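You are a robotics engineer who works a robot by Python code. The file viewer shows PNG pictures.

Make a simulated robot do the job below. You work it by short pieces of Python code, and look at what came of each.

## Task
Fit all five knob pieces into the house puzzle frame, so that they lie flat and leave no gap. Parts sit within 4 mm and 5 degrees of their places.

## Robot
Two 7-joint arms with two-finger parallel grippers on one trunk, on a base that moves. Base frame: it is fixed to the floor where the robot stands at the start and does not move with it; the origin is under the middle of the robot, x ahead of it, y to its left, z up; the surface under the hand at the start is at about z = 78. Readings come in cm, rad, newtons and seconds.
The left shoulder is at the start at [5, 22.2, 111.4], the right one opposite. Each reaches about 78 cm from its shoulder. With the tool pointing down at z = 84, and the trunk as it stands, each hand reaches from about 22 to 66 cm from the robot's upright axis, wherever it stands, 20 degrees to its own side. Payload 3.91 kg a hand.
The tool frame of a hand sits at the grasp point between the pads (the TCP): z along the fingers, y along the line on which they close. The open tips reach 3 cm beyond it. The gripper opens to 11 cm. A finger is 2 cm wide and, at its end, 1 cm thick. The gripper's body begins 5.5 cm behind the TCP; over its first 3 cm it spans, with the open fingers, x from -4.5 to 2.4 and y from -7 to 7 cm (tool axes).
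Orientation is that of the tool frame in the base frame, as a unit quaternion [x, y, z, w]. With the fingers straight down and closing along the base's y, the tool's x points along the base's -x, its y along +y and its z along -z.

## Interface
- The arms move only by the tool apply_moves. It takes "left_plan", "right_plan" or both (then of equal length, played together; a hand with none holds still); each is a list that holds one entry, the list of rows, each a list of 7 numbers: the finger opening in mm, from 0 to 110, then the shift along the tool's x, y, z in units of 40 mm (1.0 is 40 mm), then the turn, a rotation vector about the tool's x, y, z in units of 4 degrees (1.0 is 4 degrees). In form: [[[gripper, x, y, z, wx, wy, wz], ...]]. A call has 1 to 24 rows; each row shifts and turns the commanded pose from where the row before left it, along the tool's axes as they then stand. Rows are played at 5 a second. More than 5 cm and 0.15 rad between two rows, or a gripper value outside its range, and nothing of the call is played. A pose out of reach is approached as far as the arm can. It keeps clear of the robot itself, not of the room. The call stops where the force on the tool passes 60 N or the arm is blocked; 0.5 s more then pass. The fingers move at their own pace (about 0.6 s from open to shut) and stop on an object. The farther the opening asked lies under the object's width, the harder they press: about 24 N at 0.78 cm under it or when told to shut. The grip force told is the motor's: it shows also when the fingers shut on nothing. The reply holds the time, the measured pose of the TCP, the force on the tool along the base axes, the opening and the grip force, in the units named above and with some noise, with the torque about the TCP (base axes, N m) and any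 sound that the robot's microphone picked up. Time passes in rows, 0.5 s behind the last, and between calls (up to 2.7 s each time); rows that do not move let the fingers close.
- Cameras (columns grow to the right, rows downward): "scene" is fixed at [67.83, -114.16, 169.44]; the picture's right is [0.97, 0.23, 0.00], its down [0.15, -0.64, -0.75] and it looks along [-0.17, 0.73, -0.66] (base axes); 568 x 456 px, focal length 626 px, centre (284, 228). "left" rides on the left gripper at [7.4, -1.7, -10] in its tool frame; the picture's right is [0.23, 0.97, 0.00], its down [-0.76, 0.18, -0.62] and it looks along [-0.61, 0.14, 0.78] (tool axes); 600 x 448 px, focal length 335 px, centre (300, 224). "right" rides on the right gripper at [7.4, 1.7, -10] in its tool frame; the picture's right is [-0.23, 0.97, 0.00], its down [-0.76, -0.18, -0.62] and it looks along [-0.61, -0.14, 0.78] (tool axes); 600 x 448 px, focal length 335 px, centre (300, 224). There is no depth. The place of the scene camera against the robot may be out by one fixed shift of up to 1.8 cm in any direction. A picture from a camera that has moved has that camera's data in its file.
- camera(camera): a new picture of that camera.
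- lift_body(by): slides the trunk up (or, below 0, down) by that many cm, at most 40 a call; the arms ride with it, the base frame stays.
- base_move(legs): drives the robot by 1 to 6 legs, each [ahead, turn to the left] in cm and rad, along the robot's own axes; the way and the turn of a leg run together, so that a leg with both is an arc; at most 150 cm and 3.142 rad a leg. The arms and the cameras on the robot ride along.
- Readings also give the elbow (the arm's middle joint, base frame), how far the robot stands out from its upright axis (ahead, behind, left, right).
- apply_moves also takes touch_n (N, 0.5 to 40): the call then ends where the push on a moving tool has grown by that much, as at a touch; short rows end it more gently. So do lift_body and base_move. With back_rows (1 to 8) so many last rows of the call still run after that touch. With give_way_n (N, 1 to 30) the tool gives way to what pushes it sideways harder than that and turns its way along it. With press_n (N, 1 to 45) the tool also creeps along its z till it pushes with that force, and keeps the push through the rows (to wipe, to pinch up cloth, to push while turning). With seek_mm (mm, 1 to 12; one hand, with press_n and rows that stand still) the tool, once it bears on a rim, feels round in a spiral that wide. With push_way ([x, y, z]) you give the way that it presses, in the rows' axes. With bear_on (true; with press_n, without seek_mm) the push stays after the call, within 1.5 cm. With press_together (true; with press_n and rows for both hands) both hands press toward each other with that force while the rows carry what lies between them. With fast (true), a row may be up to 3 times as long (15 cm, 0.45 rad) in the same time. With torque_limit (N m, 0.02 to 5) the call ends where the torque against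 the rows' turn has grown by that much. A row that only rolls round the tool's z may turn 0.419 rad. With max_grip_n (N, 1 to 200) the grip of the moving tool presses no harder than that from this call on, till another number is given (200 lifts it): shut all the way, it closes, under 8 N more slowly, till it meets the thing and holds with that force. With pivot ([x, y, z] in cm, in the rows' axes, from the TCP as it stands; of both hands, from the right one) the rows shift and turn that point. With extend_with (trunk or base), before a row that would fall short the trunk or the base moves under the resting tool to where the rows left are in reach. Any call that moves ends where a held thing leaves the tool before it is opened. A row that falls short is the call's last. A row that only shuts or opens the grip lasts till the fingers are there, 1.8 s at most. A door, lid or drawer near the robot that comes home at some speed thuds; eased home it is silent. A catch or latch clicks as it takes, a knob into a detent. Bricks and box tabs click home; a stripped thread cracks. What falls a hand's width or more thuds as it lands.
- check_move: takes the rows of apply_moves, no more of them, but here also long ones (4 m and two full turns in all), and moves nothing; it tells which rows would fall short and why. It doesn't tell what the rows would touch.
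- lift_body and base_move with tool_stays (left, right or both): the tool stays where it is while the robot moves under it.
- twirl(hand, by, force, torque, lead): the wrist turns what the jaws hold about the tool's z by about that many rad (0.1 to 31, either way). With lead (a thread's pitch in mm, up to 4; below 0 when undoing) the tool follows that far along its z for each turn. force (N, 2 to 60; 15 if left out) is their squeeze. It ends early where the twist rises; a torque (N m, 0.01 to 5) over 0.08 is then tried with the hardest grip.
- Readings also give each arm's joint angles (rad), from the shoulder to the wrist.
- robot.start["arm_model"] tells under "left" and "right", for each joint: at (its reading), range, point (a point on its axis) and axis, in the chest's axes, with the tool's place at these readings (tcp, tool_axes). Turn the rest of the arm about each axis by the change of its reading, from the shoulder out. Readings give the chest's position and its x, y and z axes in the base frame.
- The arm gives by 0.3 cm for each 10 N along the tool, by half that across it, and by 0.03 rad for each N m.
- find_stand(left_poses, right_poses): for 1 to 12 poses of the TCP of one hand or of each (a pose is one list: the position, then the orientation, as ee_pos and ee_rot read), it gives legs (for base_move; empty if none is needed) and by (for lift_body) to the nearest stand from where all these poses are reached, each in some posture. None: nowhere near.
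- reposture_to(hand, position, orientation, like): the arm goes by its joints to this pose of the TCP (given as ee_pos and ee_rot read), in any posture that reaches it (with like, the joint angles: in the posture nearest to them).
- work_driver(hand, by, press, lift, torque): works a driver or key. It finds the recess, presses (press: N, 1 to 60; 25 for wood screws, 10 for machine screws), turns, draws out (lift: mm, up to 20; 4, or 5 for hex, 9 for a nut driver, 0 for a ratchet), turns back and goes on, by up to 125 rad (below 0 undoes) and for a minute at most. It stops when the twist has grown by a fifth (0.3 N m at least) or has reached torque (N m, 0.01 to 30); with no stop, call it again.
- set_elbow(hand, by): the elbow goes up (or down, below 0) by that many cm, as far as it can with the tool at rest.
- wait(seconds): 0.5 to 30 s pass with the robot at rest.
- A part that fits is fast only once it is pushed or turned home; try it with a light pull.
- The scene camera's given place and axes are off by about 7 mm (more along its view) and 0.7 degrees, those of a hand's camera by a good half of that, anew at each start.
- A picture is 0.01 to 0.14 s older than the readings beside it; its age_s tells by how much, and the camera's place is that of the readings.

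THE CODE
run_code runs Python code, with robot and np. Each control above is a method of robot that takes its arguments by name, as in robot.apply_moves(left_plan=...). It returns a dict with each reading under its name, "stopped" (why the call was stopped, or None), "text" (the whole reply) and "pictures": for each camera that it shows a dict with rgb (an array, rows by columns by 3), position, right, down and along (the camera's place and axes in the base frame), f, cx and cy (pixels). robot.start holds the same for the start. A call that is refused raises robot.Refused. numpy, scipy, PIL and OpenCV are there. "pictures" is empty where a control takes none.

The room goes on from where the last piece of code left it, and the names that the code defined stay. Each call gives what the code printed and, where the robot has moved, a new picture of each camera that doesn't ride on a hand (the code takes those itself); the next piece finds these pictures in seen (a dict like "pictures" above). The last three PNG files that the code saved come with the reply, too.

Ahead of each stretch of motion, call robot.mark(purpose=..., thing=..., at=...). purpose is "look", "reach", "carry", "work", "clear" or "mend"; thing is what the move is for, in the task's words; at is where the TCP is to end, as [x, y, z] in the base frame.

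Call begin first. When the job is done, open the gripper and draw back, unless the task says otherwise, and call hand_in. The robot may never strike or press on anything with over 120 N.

Request:
begin()

```text
The code runs in /workdir/runs/start0.
t: 0.0
left_ee_pos: [34.1, -0.01, 112.67]
left_ee_rot: [0.001, 1.0, 0.0, 0.0]
left_force: [0.2, 0.0, -0.2]
left_moment: [0.01, 0.0, -0.02]
left_width: 11.01
left_grip_force: 0.2
left_joint angles: [1.955, 0.237, -1.309, 1.686, -1.141, 1.855, -1.581]
left_elbow: [31.8, 27.18, 122.97]
right_ee_pos: [36.61, -28.84, 112.03]
right_ee_rot: [0.0, 1.0, -0.001, 0.0]
right_force: [-0.5, -0.8, 0.5]
right_moment: [0.0, -0.01, -0.01]
right_width: 11.01
right_grip_force: 0.0
right_joint angles: [-0.325, 2.238, 0.661, 1.881, -0.901, 1.587, -2.494]
right_elbow: [12.74, -44.69, 129.33]
trunk travel left (down, up): [-35.6, 12.7]
robot x, y, heading: [-0.07, 0.21, 0.0]
stands out: [41.4, 29.3, 33.2, 52.3]
chest position: [0.03, 0.03, 111.43]
chest axes: [[1.0, 0.0, 0.0], [0.0, 1.0, 0.0], [0.0, 0.0, 1.0]]
at 0 s; pictures: scene
```

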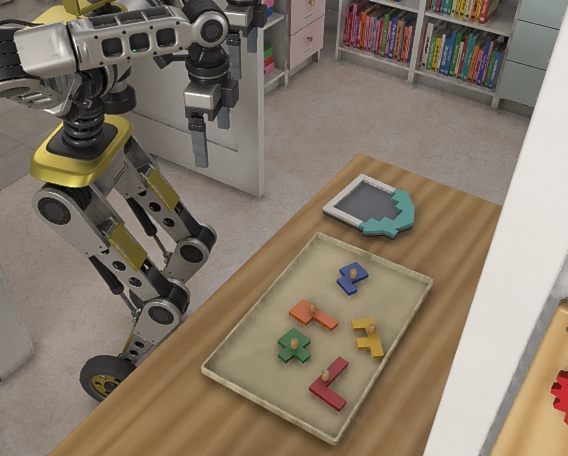

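```python
from PIL import Image
import cv2
print(robot.start.keys())
print(robot.start['arm_model'])
P={}
for c in ['scene','left','right']:
    r=robot.camera(camera=c)
    p=r['pictures'][c]; P[c]=p
    print(c,{k:v for k,v in p.items() if k!='rgb'})
    Image.fromarray(p['rgb']).save(c+'0.png')
im=Image.fromarray(P['scene']['rgb']).crop((190,150,460,456)).resize((1080,1224),Image.LANCZOS); im.save('scene0z.png')
```

```text
dict_keys(['stopped', 'text', 't', 'left_ee_pos', 'left_ee_rot', 'left_force', 'left_moment', 'left_width', 'left_grip_force', 'left_joint angles', 'left_elbow', 'right_ee_pos', 'right_ee_rot', 'right_force', 'right_moment', 'right_width', 'right_grip_force', 'right_joint angles', 'right_elbow', 'trunk travel left (down, up)', 'robot x, y, heading', 'stands out', 'chest position', 'chest axes', 'pictures', 'arm_model'])
{'left': {'at': [1.95425, 0.23719, -1.30882, 1.68669, -1.14179, 1.85459, -1.58074], 'range': [[-1.15192, 2.96706], [-0.40143, 2.56563], [-2.56563, 2.56563], [0.03491, 2.51327], [-2.86234, 2.86234], [-2.00713, 2.00713], [-3.00197, 3.00197]], 'point': [[5.0, 15.78, 0.0], [5.0, 22.22, 0.0], [13.05, 24.32, 3.25], [32.05, 27.34, 11.47], [33.95, 18.74, 14.86], [34.12, -0.05, 20.36], [34.12, -0.06, 14.86]], 'axis': [[0.0, -1.0, 0.0], [-0.3741, 0.0, 0.9274], [-0.9014, -0.2349, -0.3636], [0.4177, -0.2517, -0.873], [-0.0086, 0.9597, -0.2808], [1.0, 0.0088, -0.0005], [0.0005, 0.0008, 1.0]], 'slides': [False, False, False, False, False, False, False], 'tcp': [34.11, -0.07, 1.36], 'tool_axes': [[-1.0, 0.0011, 0.0005], [0.0011, 1.0, -0.0008], [-0.0005, -0.0008, -1.0]]}, 'right': {'at': [-0.32533, 2.23786, 0.66078, 1.88146, -0.90146, 1.58598, -2.49477], 'range': [[-1.15192, 2.96706], [-0.40143, 2.56563], [-2.56563, 2.56563], [0.03491, 2.51327], [-2.86234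, 2.86234], [-2.00713, 2.00713], [-3.00197, 3.00197]], 'point': [[5.0, -15.78, 0.0], [5.0, -22.22, 0.0], [6.77, -29.24, 5.23], [12.69, -44.84, 17.86], [20.98, -40.56, 19.24], [36.62, -28.78, 19.54], [36.62, -28.78, 14.04]], 'axis': [[0.0, -1.0, 0.0], [-0.9475, 0.0, 0.3197], [0.1978, -0.7856, 0.5863], [-0.3832, 0.4885, 0.7839], [0.7985, 0.6017, 0.0154], [-0.6018, 0.7986, -0.0004], [0.0004, -0.0002, -1.0]], 'slides': [False, False, False, False, False, False, False], 'tcp': [36.63, -28.78, 0.54], 'tool_axes': [[-1.0, 0.0011, -0.0004], [0.0011, 1.0, -0.0002], [0.0004, -0.0002, -1.0]]}}
scene {'position': array([  67.83, -114.16,  169.44]), 'right': array([0.9737, 0.228 , 0.    ]), 'down': array([ 0.1504, -0.6421, -0.7517]), 'along': array([-0.1714,  0.7319, -0.6595]), 'f': 626.4, 'cx': 284.0, 'cy': 228.0, 'age_s': 0.017}
left {'position': array([ 26.75,  -1.81, 122.84]), 'right': array([-2.265e-01,  9.740e-01,  6.000e-04]), 'down': array([0.7623, 0.1769, 0.6226]), 'along': array([ 0.6063,  0.1415, -0.7826]), 'f': 335.2, 'cx': 300.0, 'cy': 224.0, 'age_s': 0.024}
right {'position': array([ 29.33, -27.02, 122.05]), 'right': array([ 0.2288,  0.9735, -0.001 ]), 'down': array([ 0.7605, -0.1781,  0.6244]), 'along': array([ 0.6076, -0.1435, -0.7812]), 'f': 335.2, 'cx': 300.0, 'cy': 224.0, 'age_s': 0.026}
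at 0 s; pictures: left0.png, right0.png, scene0z.png
```

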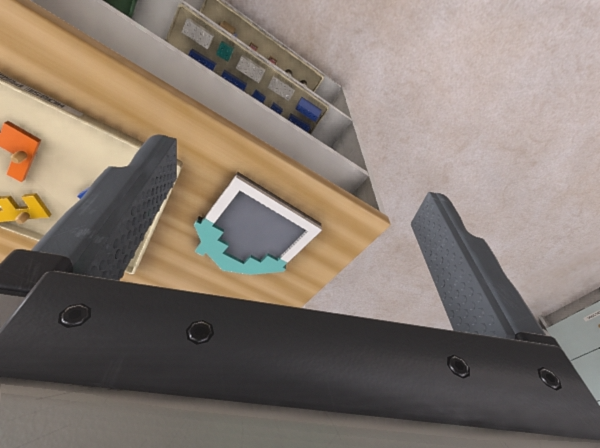

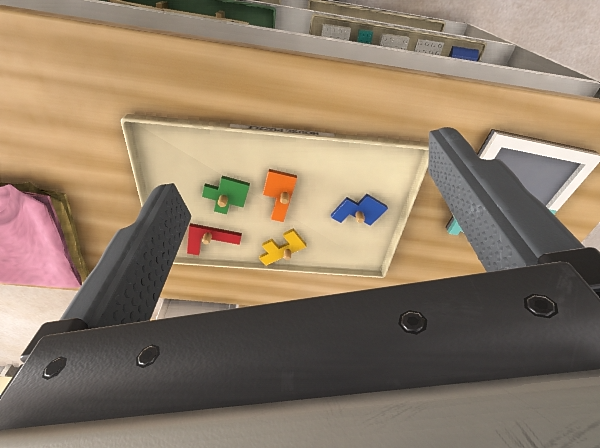

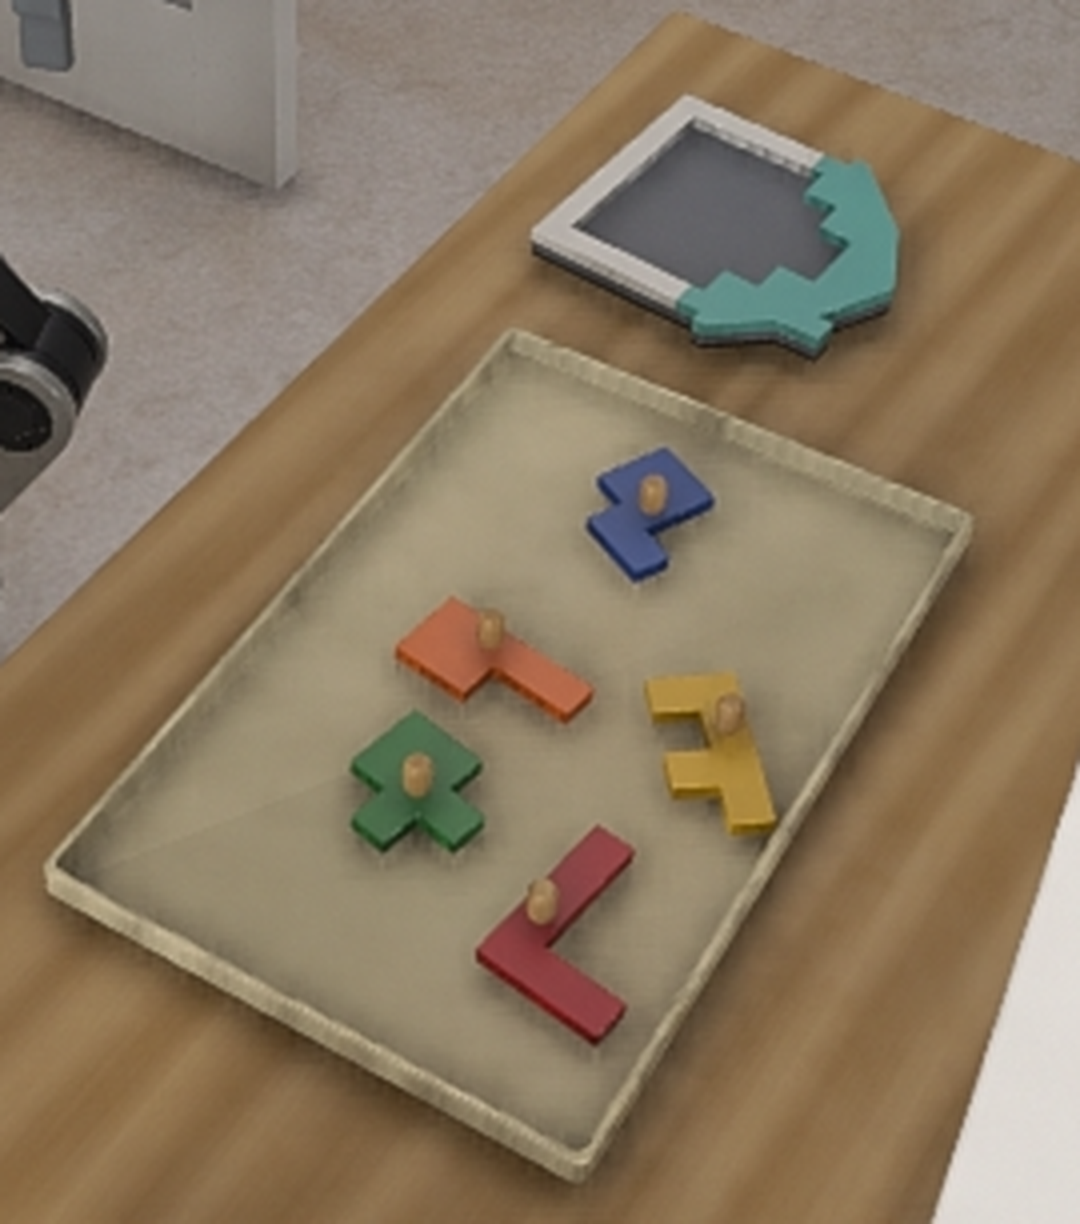

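```python
def grab(c,n=4):
    ps=[robot.camera(camera=c)['pictures'][c] for i in range(n)]
    p=dict(ps[-1]); p['rgb']=np.mean([q['rgb'].astype(float) for q in ps],0).round().astype(np.uint8)
    for k in ['position','right','down','along']: p[k]=np.mean([q[k] for q in ps],0)
    return p
def proj(p,X):
    d=np.asarray(X,float)-p['position']
    z=d@p['along']
    return np.stack([p['cx']+p['f']*(d@p['right'])/z, p['cy']+p['f']*(d@p['down'])/z],-1)
def ray(p,uv):
    uv=np.asarray(uv,float)
    return p['along']+((uv[...,0:1]-p['cx'])/p['f'])*p['right']+((uv[...,1:2]-p['cy'])/p['f'])*p['down']
def bp(p,uv,z):
    d=ray(p,uv); t=(z-p['position'][2])/d[...,2:3]
    return p['position']+t*d
def tri(ps,uvs):
    A=np.zeros((3,3));b=np.zeros(3)
    for p,uv in zip(ps,uvs):
        d=ray(p,uv);d/=np.linalg.norm(d);M=np.eye(3)-np.outer(d,d);A+=M;b+=M@p['position']
    X=np.linalg.solve(A,b)
    return X,[np.round(proj(p,X)-uv,1) for p,uv in zip(ps,uvs)]
def top(p,z,x0,x1,y0,y1,s=30,grid=True):
    # image: up=+x, left=+y
    xs=np.arange(x1,x0,-1/s); ys=np.arange(y1,y0,-1/s)
    X,Y=np.meshgrid(xs,ys,indexing='ij')
    uv=proj(p,np.stack([X,Y,np.full_like(X,z)],-1)).astype(np.float32)
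    im=cv2.remap(p['rgb'],uv[...,0]-0.5,uv[...,1]-0.5,cv2.INTER_CUBIC)
    if grid:
        for x in range(int(np.ceil(x0)),int(x1)+1):
            if x%2==0:
                r=int(round((x1-x)*s)); cv2.line(im,(0,r),(12,r),(255,0,0),1); cv2.putText(im,str(x),(14,r+4),0,0.45,(255,255,255),1)
        for y in range(int(np.ceil(y0)),int(y1)+1):
            if y%2==0:
                c=int(round((y1-y)*s)); cv2.line(im,(c,0),(c,12),(255,0,0),1); cv2.putText(im,str(y),(c-10,26),0,0.45,(255,255,255),1)
    return im
for c in P: P[c]=grab(c)
def zoom(p,u0,v0,u1,v1,k):
    return np.array(Image.fromarray(p['rgb']).crop((u0,v0,u1,v1)).resize(((u1-u0)*k,(v1-v0)*k),Image.BICUBIC))
Image.fromarray(zoom(P['left'],180,160,340,290,7)).save('a.png')
Image.fromarray(zoom(P['right'],170,150,410,280,5)).save('b.png')
Image.fromarray(np.hstack([top(P['scene'],79,25,70,-50,5,16),top(P['right'],79,25,70,-50,5,16)])).save('c.png')
```

```text
at 0 s; pictures: a.png, b.png, c.png
```

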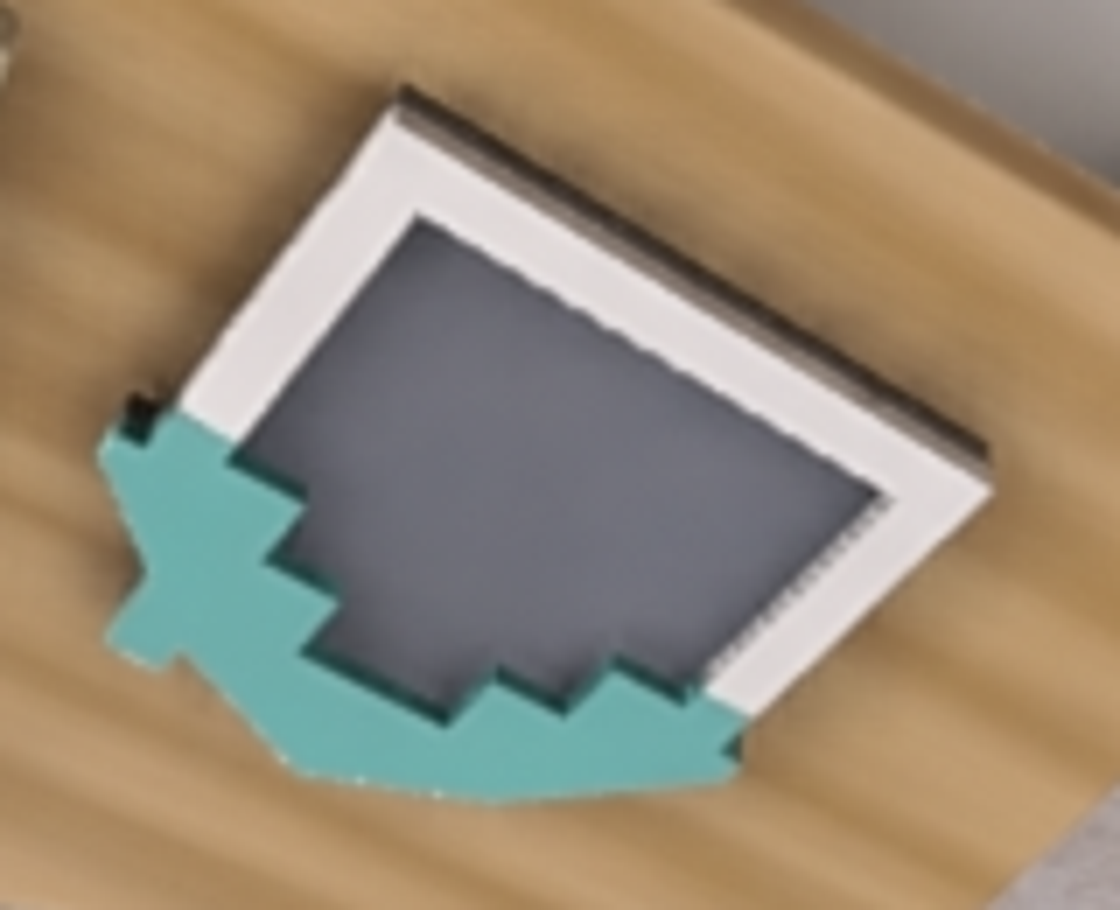

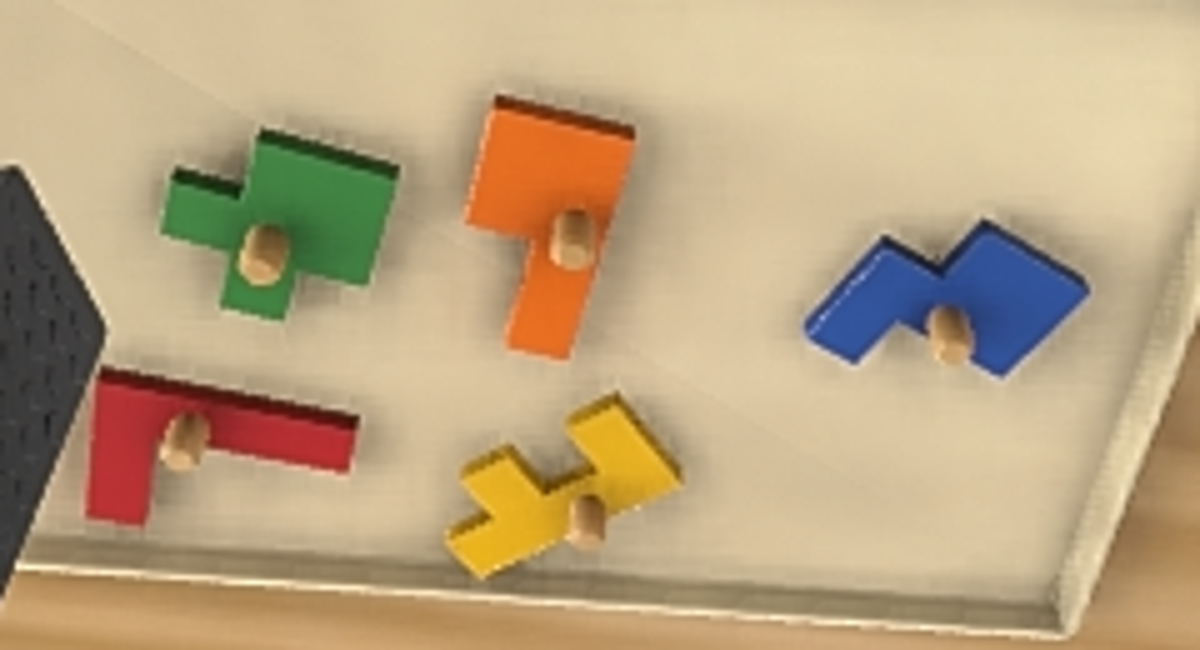

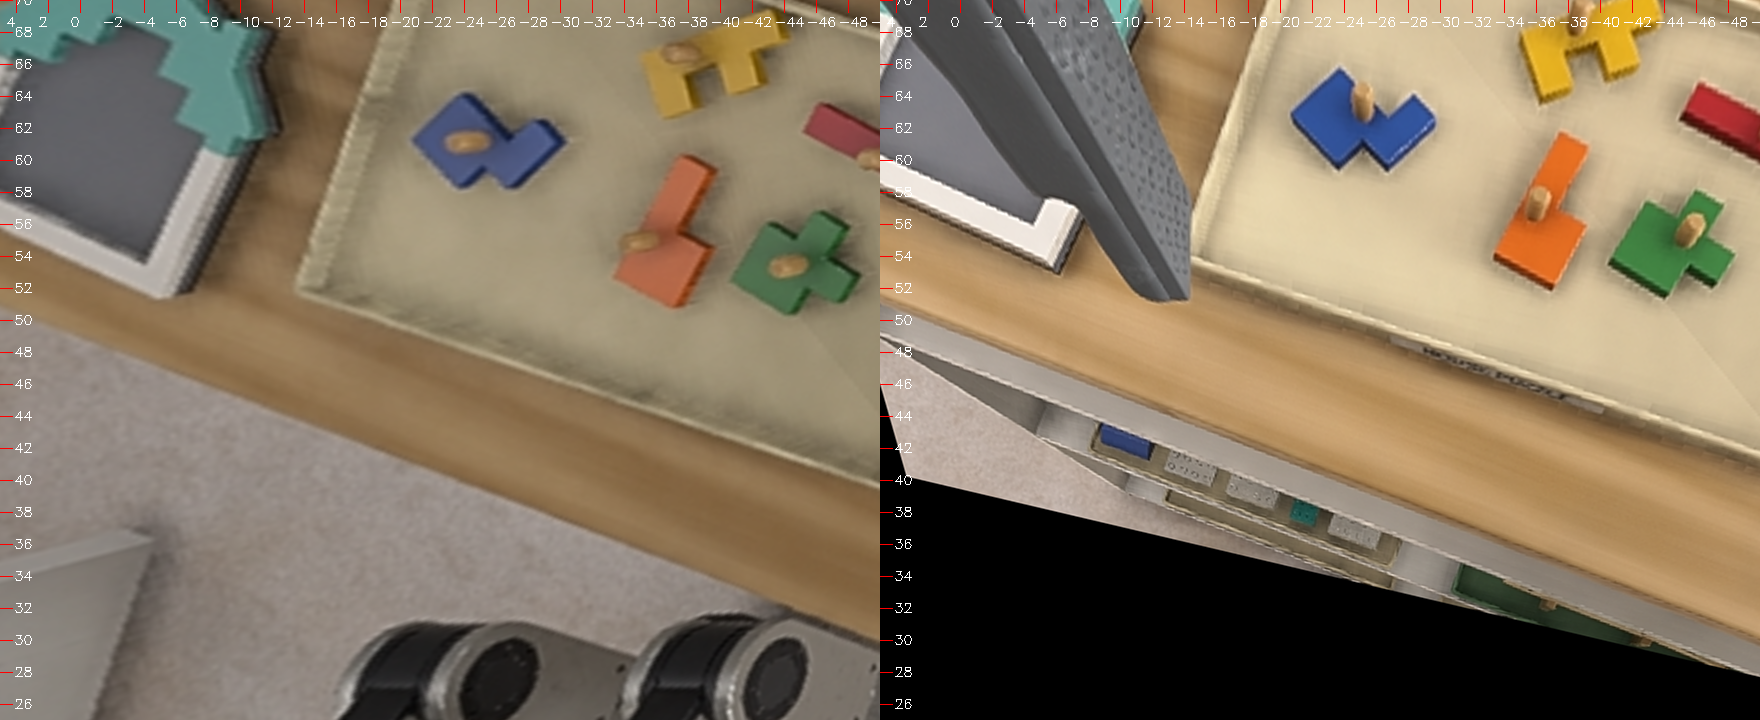

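```python
Image.fromarray(np.hstack([top(P['left'],79.3,48,74,-14,12,30),top(P['scene'],79.3,48,74,-14,12,30)])).save('a.png')
Image.fromarray(top(P['right'],79,44,78,-64,-14,28)).save('b.png')
Image.fromarray(top(P['scene'],78,10,110,-110,30,9)).save('c.png')
```

```text
at 0 s; pictures: a.png, b.png, c.png
```

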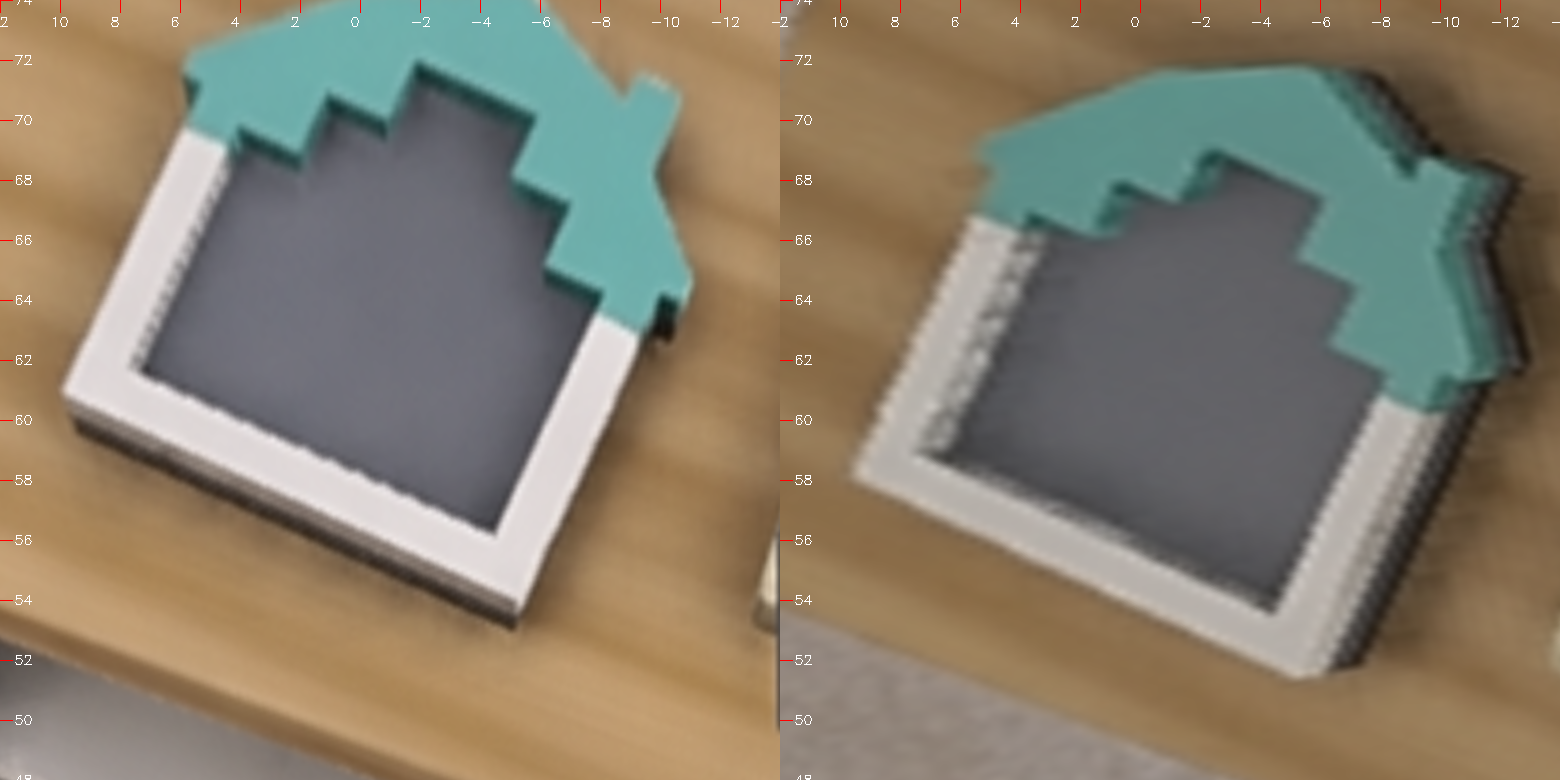

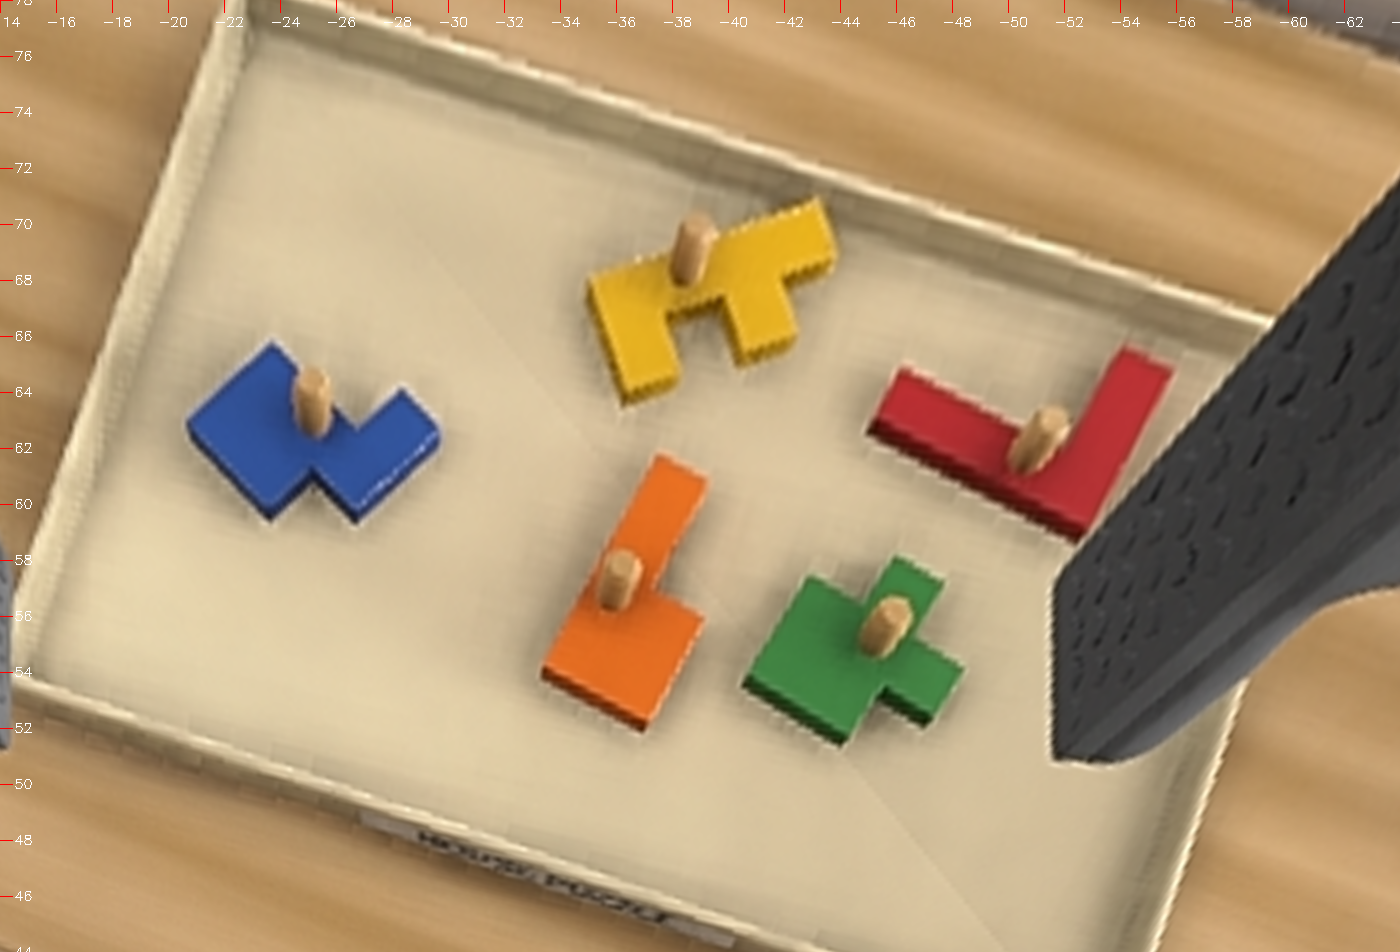

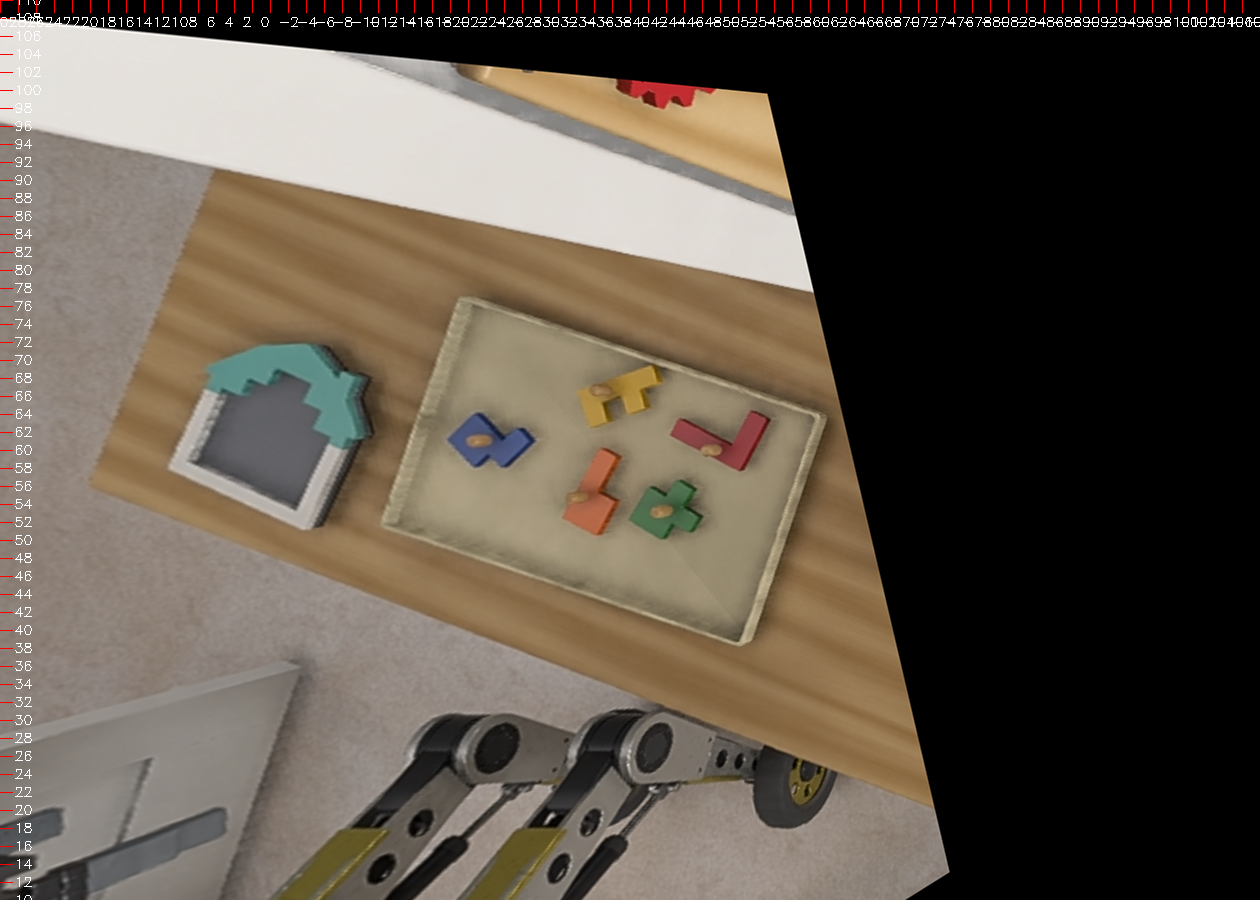

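```python
PC={'yellow':([(0,1),(1,1),(2,1),(3,1),(0,0),(2,0)],(1,1)),
'red':([(0,0),(1,0),(2,0),(3,0),(3,1),(3,2)],(2,0)),
'orange':([(0,0),(1,0),(0,1),(1,1),(0,2),(0,3)],(0,1)),
'green':([(0,0),(1,0),(0,1),(1,1),(2,1),(1,2)],(1,1)),
'blue':([(0,0),(1,0),(0,1),(1,1),(2,1),(2,2)],(1,1))}
FR={(a,b) for a in range(6) for b in range(4)}|{(a,4) for a in range(1,5)}|{(2,5),(3,5)}
def rotc(c,k):
    a,b=c
    for i in range(k%4): a,b=-b,a
    return a,b
opts={}
for n,(cs,kn) in PC.items():
    opts[n]=[]
    for k in range(4):
        rel=[rotc((a-kn[0],b-kn[1]),k) for a,b in cs]
        for c in FR:
            s={(c[0]+a,c[1]+b) for a,b in rel}
            if s<=FR: opts[n].append((k,c,s))
sols=[]
def rec(ns,used,cur):
    if not ns: sols.append(dict(cur)); return
    for o in opts[ns[0]]:
        if not(o[2]&used): rec(ns[1:],used|o[2],cur+[(ns[0],o)])
rec(list(PC),set(),[])
for s in sols:
    print({n:o[:2] for n,o in s.items()})
    for b in range(5,-1,-1):
        print(' '.join(next(((n[0].upper() if o[1]==(a,b) else n[0]) for n,o in s.items() if (a,b) in o[2]),'.') for a in range(6)))
Image.fromarray(np.hstack([top(P['right'],78,10,130,-110,40,6,False),top(P['left'],78,10,130,-110,40,6,False)])).save('a.png')
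Image.fromarray(zoom(P['scene'],0,0,300,420,3)).save('b.png')
p=P['scene']
def bpy(p,uv,y):
    d=ray(p,uv);return p['position']+d*(y-p['position'][1])/d[1]
for y in [-10,-15,-20,-25,-30]:
    print(y,[np.round(bpy(p,uv,y),1) for uv in [(160,315),(187,300),(103,385),(55,210)]],np.round(bpy(p,(193,252),-y-8),1),np.round(bpy(p,(216,235),-y),1))
```

```text
{'yellow': (1, (1, 2)), 'red': (3, (0, 1)), 'orange': (2, (5, 2)), 'green': (3, (3, 4)), 'blue': (1, (3, 1))}
. . g g . .
. y g G g .
r y y g o o
r Y b b o O
R y y B b o
r r r b b o
-10 [array([  8. , -10. ,  36.3]), array([ 16.8, -10. ,  44.7]), array([-17.8, -10. ,  -5.4]), array([-15.2, -10. ,  69.8])] [14.9  2.  50.8] [19. 10. 51.]
-15 [array([ 10.9, -15. ,  42.7]), array([ 19.3, -15. ,  50.7]), array([-13.7, -15. ,   3. ]), array([-11.2, -15. ,  74.6])] [12.6  7.  45.7] [17.  15.  46.2]
-20 [array([ 13.7, -20. ,  49.1]), array([ 21.7, -20. ,  56.7]), array([ -9.5, -20. ,  11.4]), array([ -7.2, -20. ,  79.4])] [10.4 12.  40.6] [15.  20.  41.4]
-25 [array([ 16.6, -25. ,  55.5]), array([ 24.2, -25. ,  62.7]), array([ -5.4, -25. ,  19.8]), array([ -3.2, -25. ,  84.2])] [ 8.1 17.  35.5] [13.1 25.  36.7]
-30 [array([ 19.5, -30. ,  61.9]), array([ 26.6, -30. ,  68.6]), array([ -1.3, -30. ,  28.2]), array([  0.7, -30. ,  89. ])] [ 5.8 22.  30.4] [11.1 30.  31.9]
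at 0 s; pictures: a.png, b.png
```

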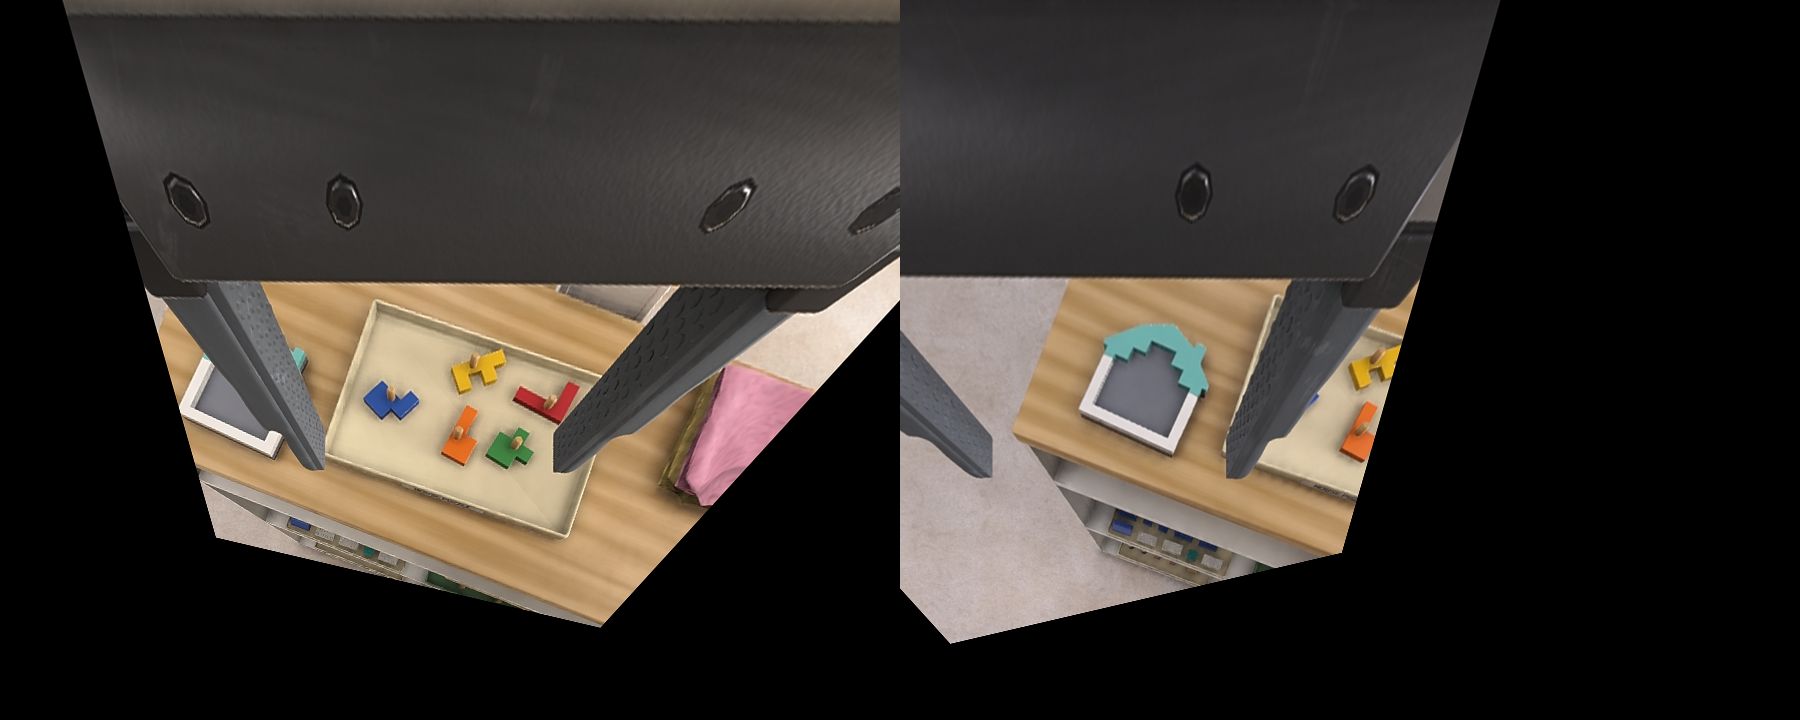

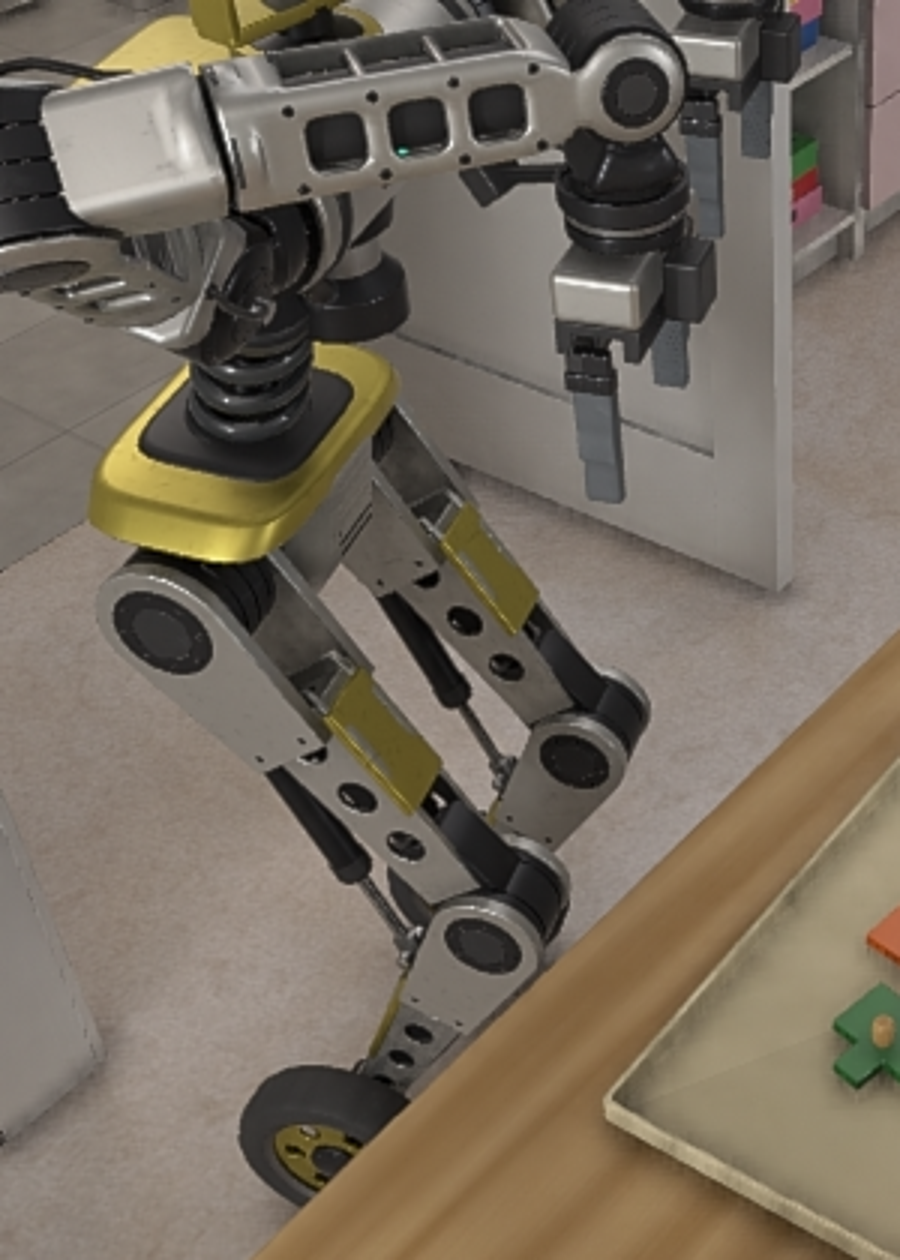

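```python
from scipy.spatial.transform import Rotation as Ro
from scipy.optimize import least_squares
SOL=sols[0]
R0=np.diag([-1.,1,-1])
def Ryaw(deg): return Ro.from_euler('z',deg,degrees=True).as_matrix()@R0
def quat(deg): return list(Ro.from_matrix(Ryaw(deg)).as_quat())
def ab2xy(pose,ab):
    # pose=(x,y,th deg); a = right(-y), b = ahead(+x) at th=0
    ab=np.asarray(ab,float);t=np.radians(pose[2]);c,s=np.cos(t),np.sin(t)
    u=ab[...,1];v=-ab[...,0]
    return np.stack([pose[0]+c*u-s*v,pose[1]+s*u+c*v],-1)
fr=(61.3,7.5,-24)
src={'red':(61.5,-50.5,-27),'yellow':(68.3,-38.5,19),'green':(55,-45.3,-31),'orange':(56.6,-36,-28),'blue':(62.8,-25.2,-45)}
gy={'red':-30,'yellow':-116,'green':-110,'orange':-205,'blue':-130}
dl={'red':-87,'yellow':47,'green':-83,'orange':184,'blue':111}
poses=[]
for n in src:
    d=ab2xy(fr,(np.array(SOL[n][1])+.5)*2.2)
    print(n,d)
    poses+= [[src[n][0],src[n][1],82.3]+quat(gy[n]),[d[0],d[1],82.5]+quat(gy[n]+dl[n])]
poses=[[float(v) for v in p] for p in poses]
print(robot.find_stand(right_poses=poses))
AM=robot.start['arm_model']
def fk(q,h='right'):
    m=AM[h];R=np.eye(3);t=np.zeros(3);pts=[]
    for i in range(7):
        p=np.array(m['point'][i]);a=np.array(m['axis'][i]);a=a/np.linalg.norm(a)
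        pts.append(R@p+t)
        Ri=Ro.from_rotvec(a*(q[i]-m['at'][i])).as_matrix()
        t=R@(p-Ri@p)+t;R=R@Ri
    return R@np.array(m['tcp'])+t,R@np.array(m['tool_axes']).T,pts
def ik(pos,R,q0,h='right'):
    rg=np.array(AM[h]['range'])
    def f(q):
        p,Rq,_=fk(q,h);return np.r_[p-pos,30*Ro.from_matrix(Rq@R.T).as_rotvec(),0.3*(q-q0)[:6]]
    r=least_squares(f,np.clip(q0,rg[:,0]+1e-3,rg[:,1]-1e-3),bounds=(rg[:,0],rg[:,1]));return r.x,np.linalg.norm(r.fun[:6])
for p in poses:
    q0=np.array(AM['right']['at']);q0[6]=0
    q,e=ik(np.array(p[:3])-[15,0,111.4],Ro.from_quat(p[3:]).as_matrix(),q0)
    print(np.round(p[:3],1),np.round(q,2),round(e,2),np.round(fk(q)[2][3]+[15,0,111.4]))
```

```text
red [63.8672897   5.15286907]
yellow [64.98226909  2.24824845]
green [67.21222788 -3.56099279]
orange [61.40298664 -5.79095157]
blue [61.18282786 -0.87653095]
{'stopped': None, 'text': 'legs: [[15.0, 0.0], [0.0, 0.262]]\nby: -10.0', 'legs': [[15.0, 0.0], [0.0, 0.262]], 'by': -10.0, 'pictures': {}}
[ 61.5 -50.5  82.3] [-1.15  2.24  0.33  1.16 -0.84  0.93 -2.78] 0.02 [ 38. -45. 117.]
[63.9  5.2 82.5] [-1.15  2.57  0.95  1.94 -1.38  0.83  0.12] 19.07 [ 44. -37. 121.]
[ 68.3 -38.5  82.3] [-1.15  2.57  0.27  1.22 -0.65  0.83 -1.08] 1.66 [ 44. -38. 120.]
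[65.   2.2 82.5] [-1.15  2.57  0.93  1.9  -1.37  0.84 -0.76] 17.37 [ 44. -37. 121.]
[ 55.  -45.3  82.3] [-0.93  2.    0.35  1.63 -1.3   0.95 -0.98] 0.0 [ 31. -49. 118.]
[67.2 -3.6 82.5] [-1.15  2.57  0.87  1.81 -1.32  0.85  1.28] 14.32 [ 44. -37. 121.]
[ 56.6 -36.   82.3] [-1.03  2.19  0.45  1.76 -1.33  0.89  0.98] 0.0 [ 36. -46. 119.]
[61.4 -5.8 82.5] [-1.15  2.57  0.85  1.91 -1.38  0.87 -1.62] 10.43 [ 44. -37. 121.]
[ 62.8 -25.2  82.3] [-1.15  2.57  0.55  1.6  -1.12  0.83 -0.21] 0.47 [ 44. -38. 120.]
[61.2 -0.9 82.5] [-1.15  2.57  0.9   1.95 -1.39  0.86 -1.59] 13.77 [ 44. -37. 121.]
at 0 s; pictures: scene
```

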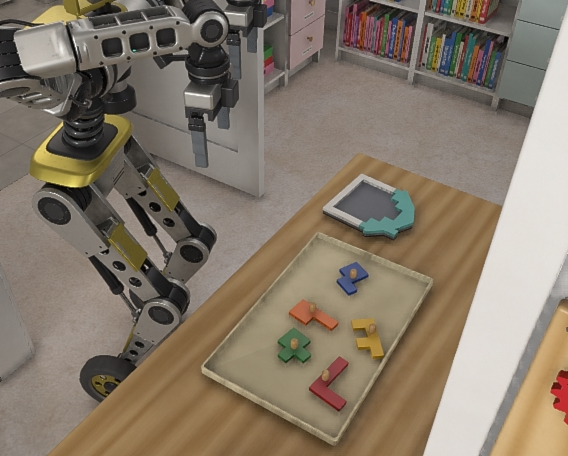

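```python
rng=np.random.default_rng(0)
rg=np.array(AM['right']['range'])
def ik2(pos,R,q0,h='right',w=0.05):
    rg=np.array(AM[h]['range'])
    def f(q):
        p,Rq,_=fk(q,h);return np.r_[p-pos,30*Ro.from_matrix(Rq@R.T).as_rotvec(),w*(q-q0)[:6]]
    r=least_squares(f,np.clip(q0,rg[:,0]+1e-3,rg[:,1]-1e-3),bounds=(rg[:,0],rg[:,1]));return r.x,np.linalg.norm(r.fun[:6])
def tochest(p,st):
    Rz=Ro.from_euler('z',st[3]).as_matrix()
    return Rz.T@(np.array(p[:3])-st[:3]),Rz.T@Ro.from_quat(p[3:]).as_matrix()
for st in [np.array([15,0,111.4,0]),np.array([16,2,111.4,.25])]:
  print(st)
  for p in poses[:2]:
    out=[]
    for i in range(25):
        q,e=ik2(*tochest(p,st),rng.uniform(rg[:,0],rg[:,1]))
        if e<0.05: out.append(np.r_[q,fk(q)[2][3]])
    out=np.array(out).reshape(-1,10)
    np.set_printoptions(suppress=True,linewidth=160,precision=2)
    print(np.round(p[:3],1));print(out[np.argsort(out[:,0])])
```

```text
[ 15.    0.  111.4   0. ]
[ 61.5 -50.5  82.3]
[[ -1.15   2.24   0.33   1.16  -0.84   0.93  -2.78  23.15 -45.12   6.  ]
 [  0.63   0.7    0.01   1.16   0.57  -1.87   0.24  19.97 -41.53 -17.11]
 [  0.63   0.73  -0.02   1.16   0.61  -1.86   0.26  19.73 -42.   -16.78]
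 [  0.63   0.75  -0.06   1.16   0.66  -1.85   0.28  19.48 -42.51 -16.39]
 [  0.64   0.78  -0.11   1.16   0.7   -1.83   0.3   19.24 -43.01 -15.97]
 [  0.82   1.05  -0.72   1.16   1.18  -1.59   0.48  17.8  -47.33  -9.78]
 [  0.83   1.05  -0.73   1.16   1.19  -1.58   0.48  17.8  -47.38  -9.65]
 [  0.95   0.14   0.96   1.16   2.44   1.83   2.69  29.5  -27.93 -16.03]
 [  1.01   1.12  -1.05   1.16  -1.79   1.48  -2.63  17.89 -48.2   -6.98]
 [  1.15   1.14  -1.28   1.16  -1.69   1.41  -2.62  18.11 -48.49  -5.27]
 [  1.51   1.14  -1.84   1.16  -1.46   1.26  -2.62  19.03 -48.51  -1.44]
 [  1.59   0.07   1.98   1.16  -1.76  -1.21  -0.66  34.57 -26.14  -0.21]
 [  1.73   1.09  -2.22   1.16   1.86  -1.15   0.5   20.06 -47.94   1.22]
 [  1.82   0.23   2.38   1.16  -2.25  -0.95  -0.53  33.19 -30.23   5.57]
 [  1.9    0.33   2.57   1.16   0.6    0.86   2.74  31.8  -32.96   7.5 ]
 [  1.9    0.33   2.57   1.16   0.6    0.86   2.74  31.8  -32.96   7.5 ]
 [  1.9    0.33   2.57   1.16   0.6    0.86   2.74  31.8  -32.96   7.5 ]
 [  1.9    0.33   2.57   1.16  -2.54  -0.86  -0.4   31.8  -32.96   7.5 ]]
[63.9  5.2 82.5]
[[  0.79  -0.4   -0.41   1.05   0.03  -1.92   2.62  25.51  -9.87 -17.79]
 [  0.89  -0.25  -0.69   1.05  -2.74   1.88  -0.34  28.08 -13.64 -16.83]
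 [  1.07  -0.1   -1.07   1.05   0.85  -1.74   3.    31.22 -17.43 -13.38]
 [  1.07  -0.1   -1.07   1.05   0.85  -1.74   3.    31.22 -17.43 -13.38]
 [  1.07  -0.1   -1.07   1.05   0.85  -1.74   3.    31.22 -17.43 -13.38]
 [  1.28  -0.03  -1.46   1.05  -1.88   1.53  -0.02  33.52 -19.23  -8.22]
 [  1.38  -0.03  -1.63   1.05  -1.71   1.43  -0.    34.14 -19.31  -5.69]
 [  1.53  -0.06  -1.89   1.05  -1.45   1.28  -0.    34.55 -18.56  -1.79]
 [  1.79  -0.22  -2.39   1.05   2.29  -0.99   3.    33.38 -14.34   4.71]
 [  1.79  -0.22  -2.39   1.05   2.29  -0.99   3.    33.38 -14.34   4.71]
 [  1.79  -0.22  -2.39   1.05   2.29  -0.99   3.    33.38 -14.34   4.71]]
[ 16.     2.   111.4    0.25]
[ 61.5 -50.5  82.3]
[[ -1.15   2.54  -0.83   1.32   0.78   0.83   2.46  27.19 -40.3    8.39]
 [ -0.73   1.48   0.47   1.32   1.57  -1.3    0.47   5.17 -51.94  -2.49]
 [ -0.73   2.14  -0.47   1.32   2.74  -0.72   0.04  16.49 -47.77  10.25]
 [ -0.52   1.92  -0.34   1.32   2.24  -0.87   0.3   11.41 -50.38   7.46]
 [ -0.02   1.01   0.46   1.32   0.91  -1.78   0.31   6.42 -47.96 -15.01]
 [  0.03   1.65  -0.5    1.32   1.79  -1.14   0.45   6.72 -51.96   1.57]
 [  0.14   0.85   0.59   1.32   0.62  -1.92   0.16   9.19 -45.27 -18.46]
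 [  0.29   0.7    0.72   1.32   0.3   -2.01  -0.03  12.77 -42.4  -20.54]
 [  0.83   0.38   1.22   1.32  -0.69  -1.89  -0.64  25.36 -34.88 -17.75]
 [  0.84   0.37   1.23   1.32  -0.71  -1.88  -0.65  25.59 -34.78 -17.55]
 [  0.97   0.34   1.35   1.32  -0.89  -1.79  -0.74  27.82 -33.9  -15.24]
 [  1.21   0.31   1.58   1.32   1.93   1.58   2.28  30.94 -33.26  -9.75]
 [  1.38   0.33   1.75   1.32   1.71   1.42   2.24  32.01 -33.65  -5.44]
 [  1.46   1.61  -1.81   1.32   1.67  -1.23   0.47   5.78 -52.03  -0.56]
 [  1.52   1.61  -1.87   1.32   1.66  -1.23   0.47   5.76 -52.03  -0.62]
 [  1.55   0.37   1.9    1.32   1.51   1.25   2.24  32.08 -34.66  -1.27]
 [  1.7    1.61  -2.04   1.32  -1.49   1.24  -2.67   5.69 -52.03  -0.81]
 [  1.7    0.43   2.04   1.32   1.3    1.1    2.26  31.25 -36.16   2.53]
 [  1.86   0.52   2.2    1.32  -2.11  -0.94  -0.8   29.37 -38.3    6.11]
 [  2.28   0.86   2.57   1.32   0.     0.69   2.92  20.22 -45.48  10.83]]
[63.9  5.2 82.5]
[[  0.88   0.29  -0.89   1.51  -2.29   1.88   0.02  28.16 -29.15 -17.48]
 [  1.12   0.41  -1.25   1.51   1.15  -1.66  -2.97  30.51 -32.29 -11.73]
 [  1.18   0.42  -1.34   1.51  -1.93   1.61   0.19  31.   -32.7  -10.21]
 [  1.19   0.43  -1.36   1.51  -1.91   1.59   0.2   31.1  -32.77  -9.86]
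 [  1.25   0.44  -1.45   1.51  -1.86   1.54   0.21  31.51 -33.    -8.41]
 [  1.37   0.44  -1.61   1.51   1.39  -1.44  -2.9   32.19 -33.1   -5.66]
 [  1.47   0.43  -1.76   1.51  -1.65   1.34   0.25  32.7  -32.83  -3.13]
 [  1.52   0.42  -1.82   1.51  -1.6    1.29   0.25  32.9  -32.59  -1.96]
 [  1.55   0.41  -1.87   1.51  -1.57   1.26   0.25  33.03 -32.36  -1.09]
 [  1.65   0.38  -2.01   1.51   1.67  -1.16  -2.89  33.32 -31.48   1.35]
 [  1.74   0.33  -2.16   1.51  -1.35   1.06   0.23  33.49 -30.17   3.85]
 [  1.98   0.1   -2.57   1.51  -0.89   0.76   0.04  32.99 -23.95  10.16]]
at 0 s; pictures: none, as the robot has not moved
```

```python
P0=dict(P)
robot.mark(purpose='reach',thing='knob pieces on the tray',at=[56.5,-21.8,112.0])
r=robot.base_move(legs=[[16,0.15]])
print(r['text'])
P1={c:grab(c,6) for c in ['left','right','scene']}
Image.fromarray(np.hstack([P1['left']['rgb'],P1['right']['rgb']])).save('a.png')
Image.fromarray(top(P1['left'],79.3,50,78,-14,14,30)).save('b.png')
Image.fromarray(top(P1['right'],79,44,78,-64,14,18)).save('c.png')
print(robot.camera(camera='right')['text'])
```

```text
t: 1.7
left_ee_pos: [49.82, 6.19, 112.63]
left_ee_rot: [-0.075, 0.997, 0.0, 0.0]
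left_force: [-0.3, 0.8, -0.2]
left_moment: [0.02, 0.01, -0.04]
left_width: 11.01
left_grip_force: 0.0
left_joint angles: [1.955, 0.237, -1.309, 1.686, -1.141, 1.855, -1.581]
left_elbow: [43.81, 32.72, 122.9]
right_ee_pos: [56.69, -21.96, 111.94]
right_ee_rot: [-0.074, 0.997, 0.0, 0.0]
right_force: [0.2, 0.3, 0.1]
right_moment: [-0.02, 0.0, 0.04]
right_width: 11.01
right_grip_force: 0.0
right_joint angles: [-0.325, 2.238, 0.661, 1.881, -0.901, 1.587, -2.494]
right_elbow: [35.09, -41.23, 129.41]
trunk travel left (down, up): [-35.6, 12.7]
robot x, y, heading: [16.22, 1.16, 0.146]
stands out: [41.4, 29.3, 33.2, 52.3]
chest position: [16.26, 1.2, 111.44]
chest axes: [[0.9888, 0.149, -0.0003], [-0.149, 0.9888, 0.0], [0.0003, 0.0, 1.0]]
taken
at 2 s; pictures: scene, a.png, b.png, c.png
```

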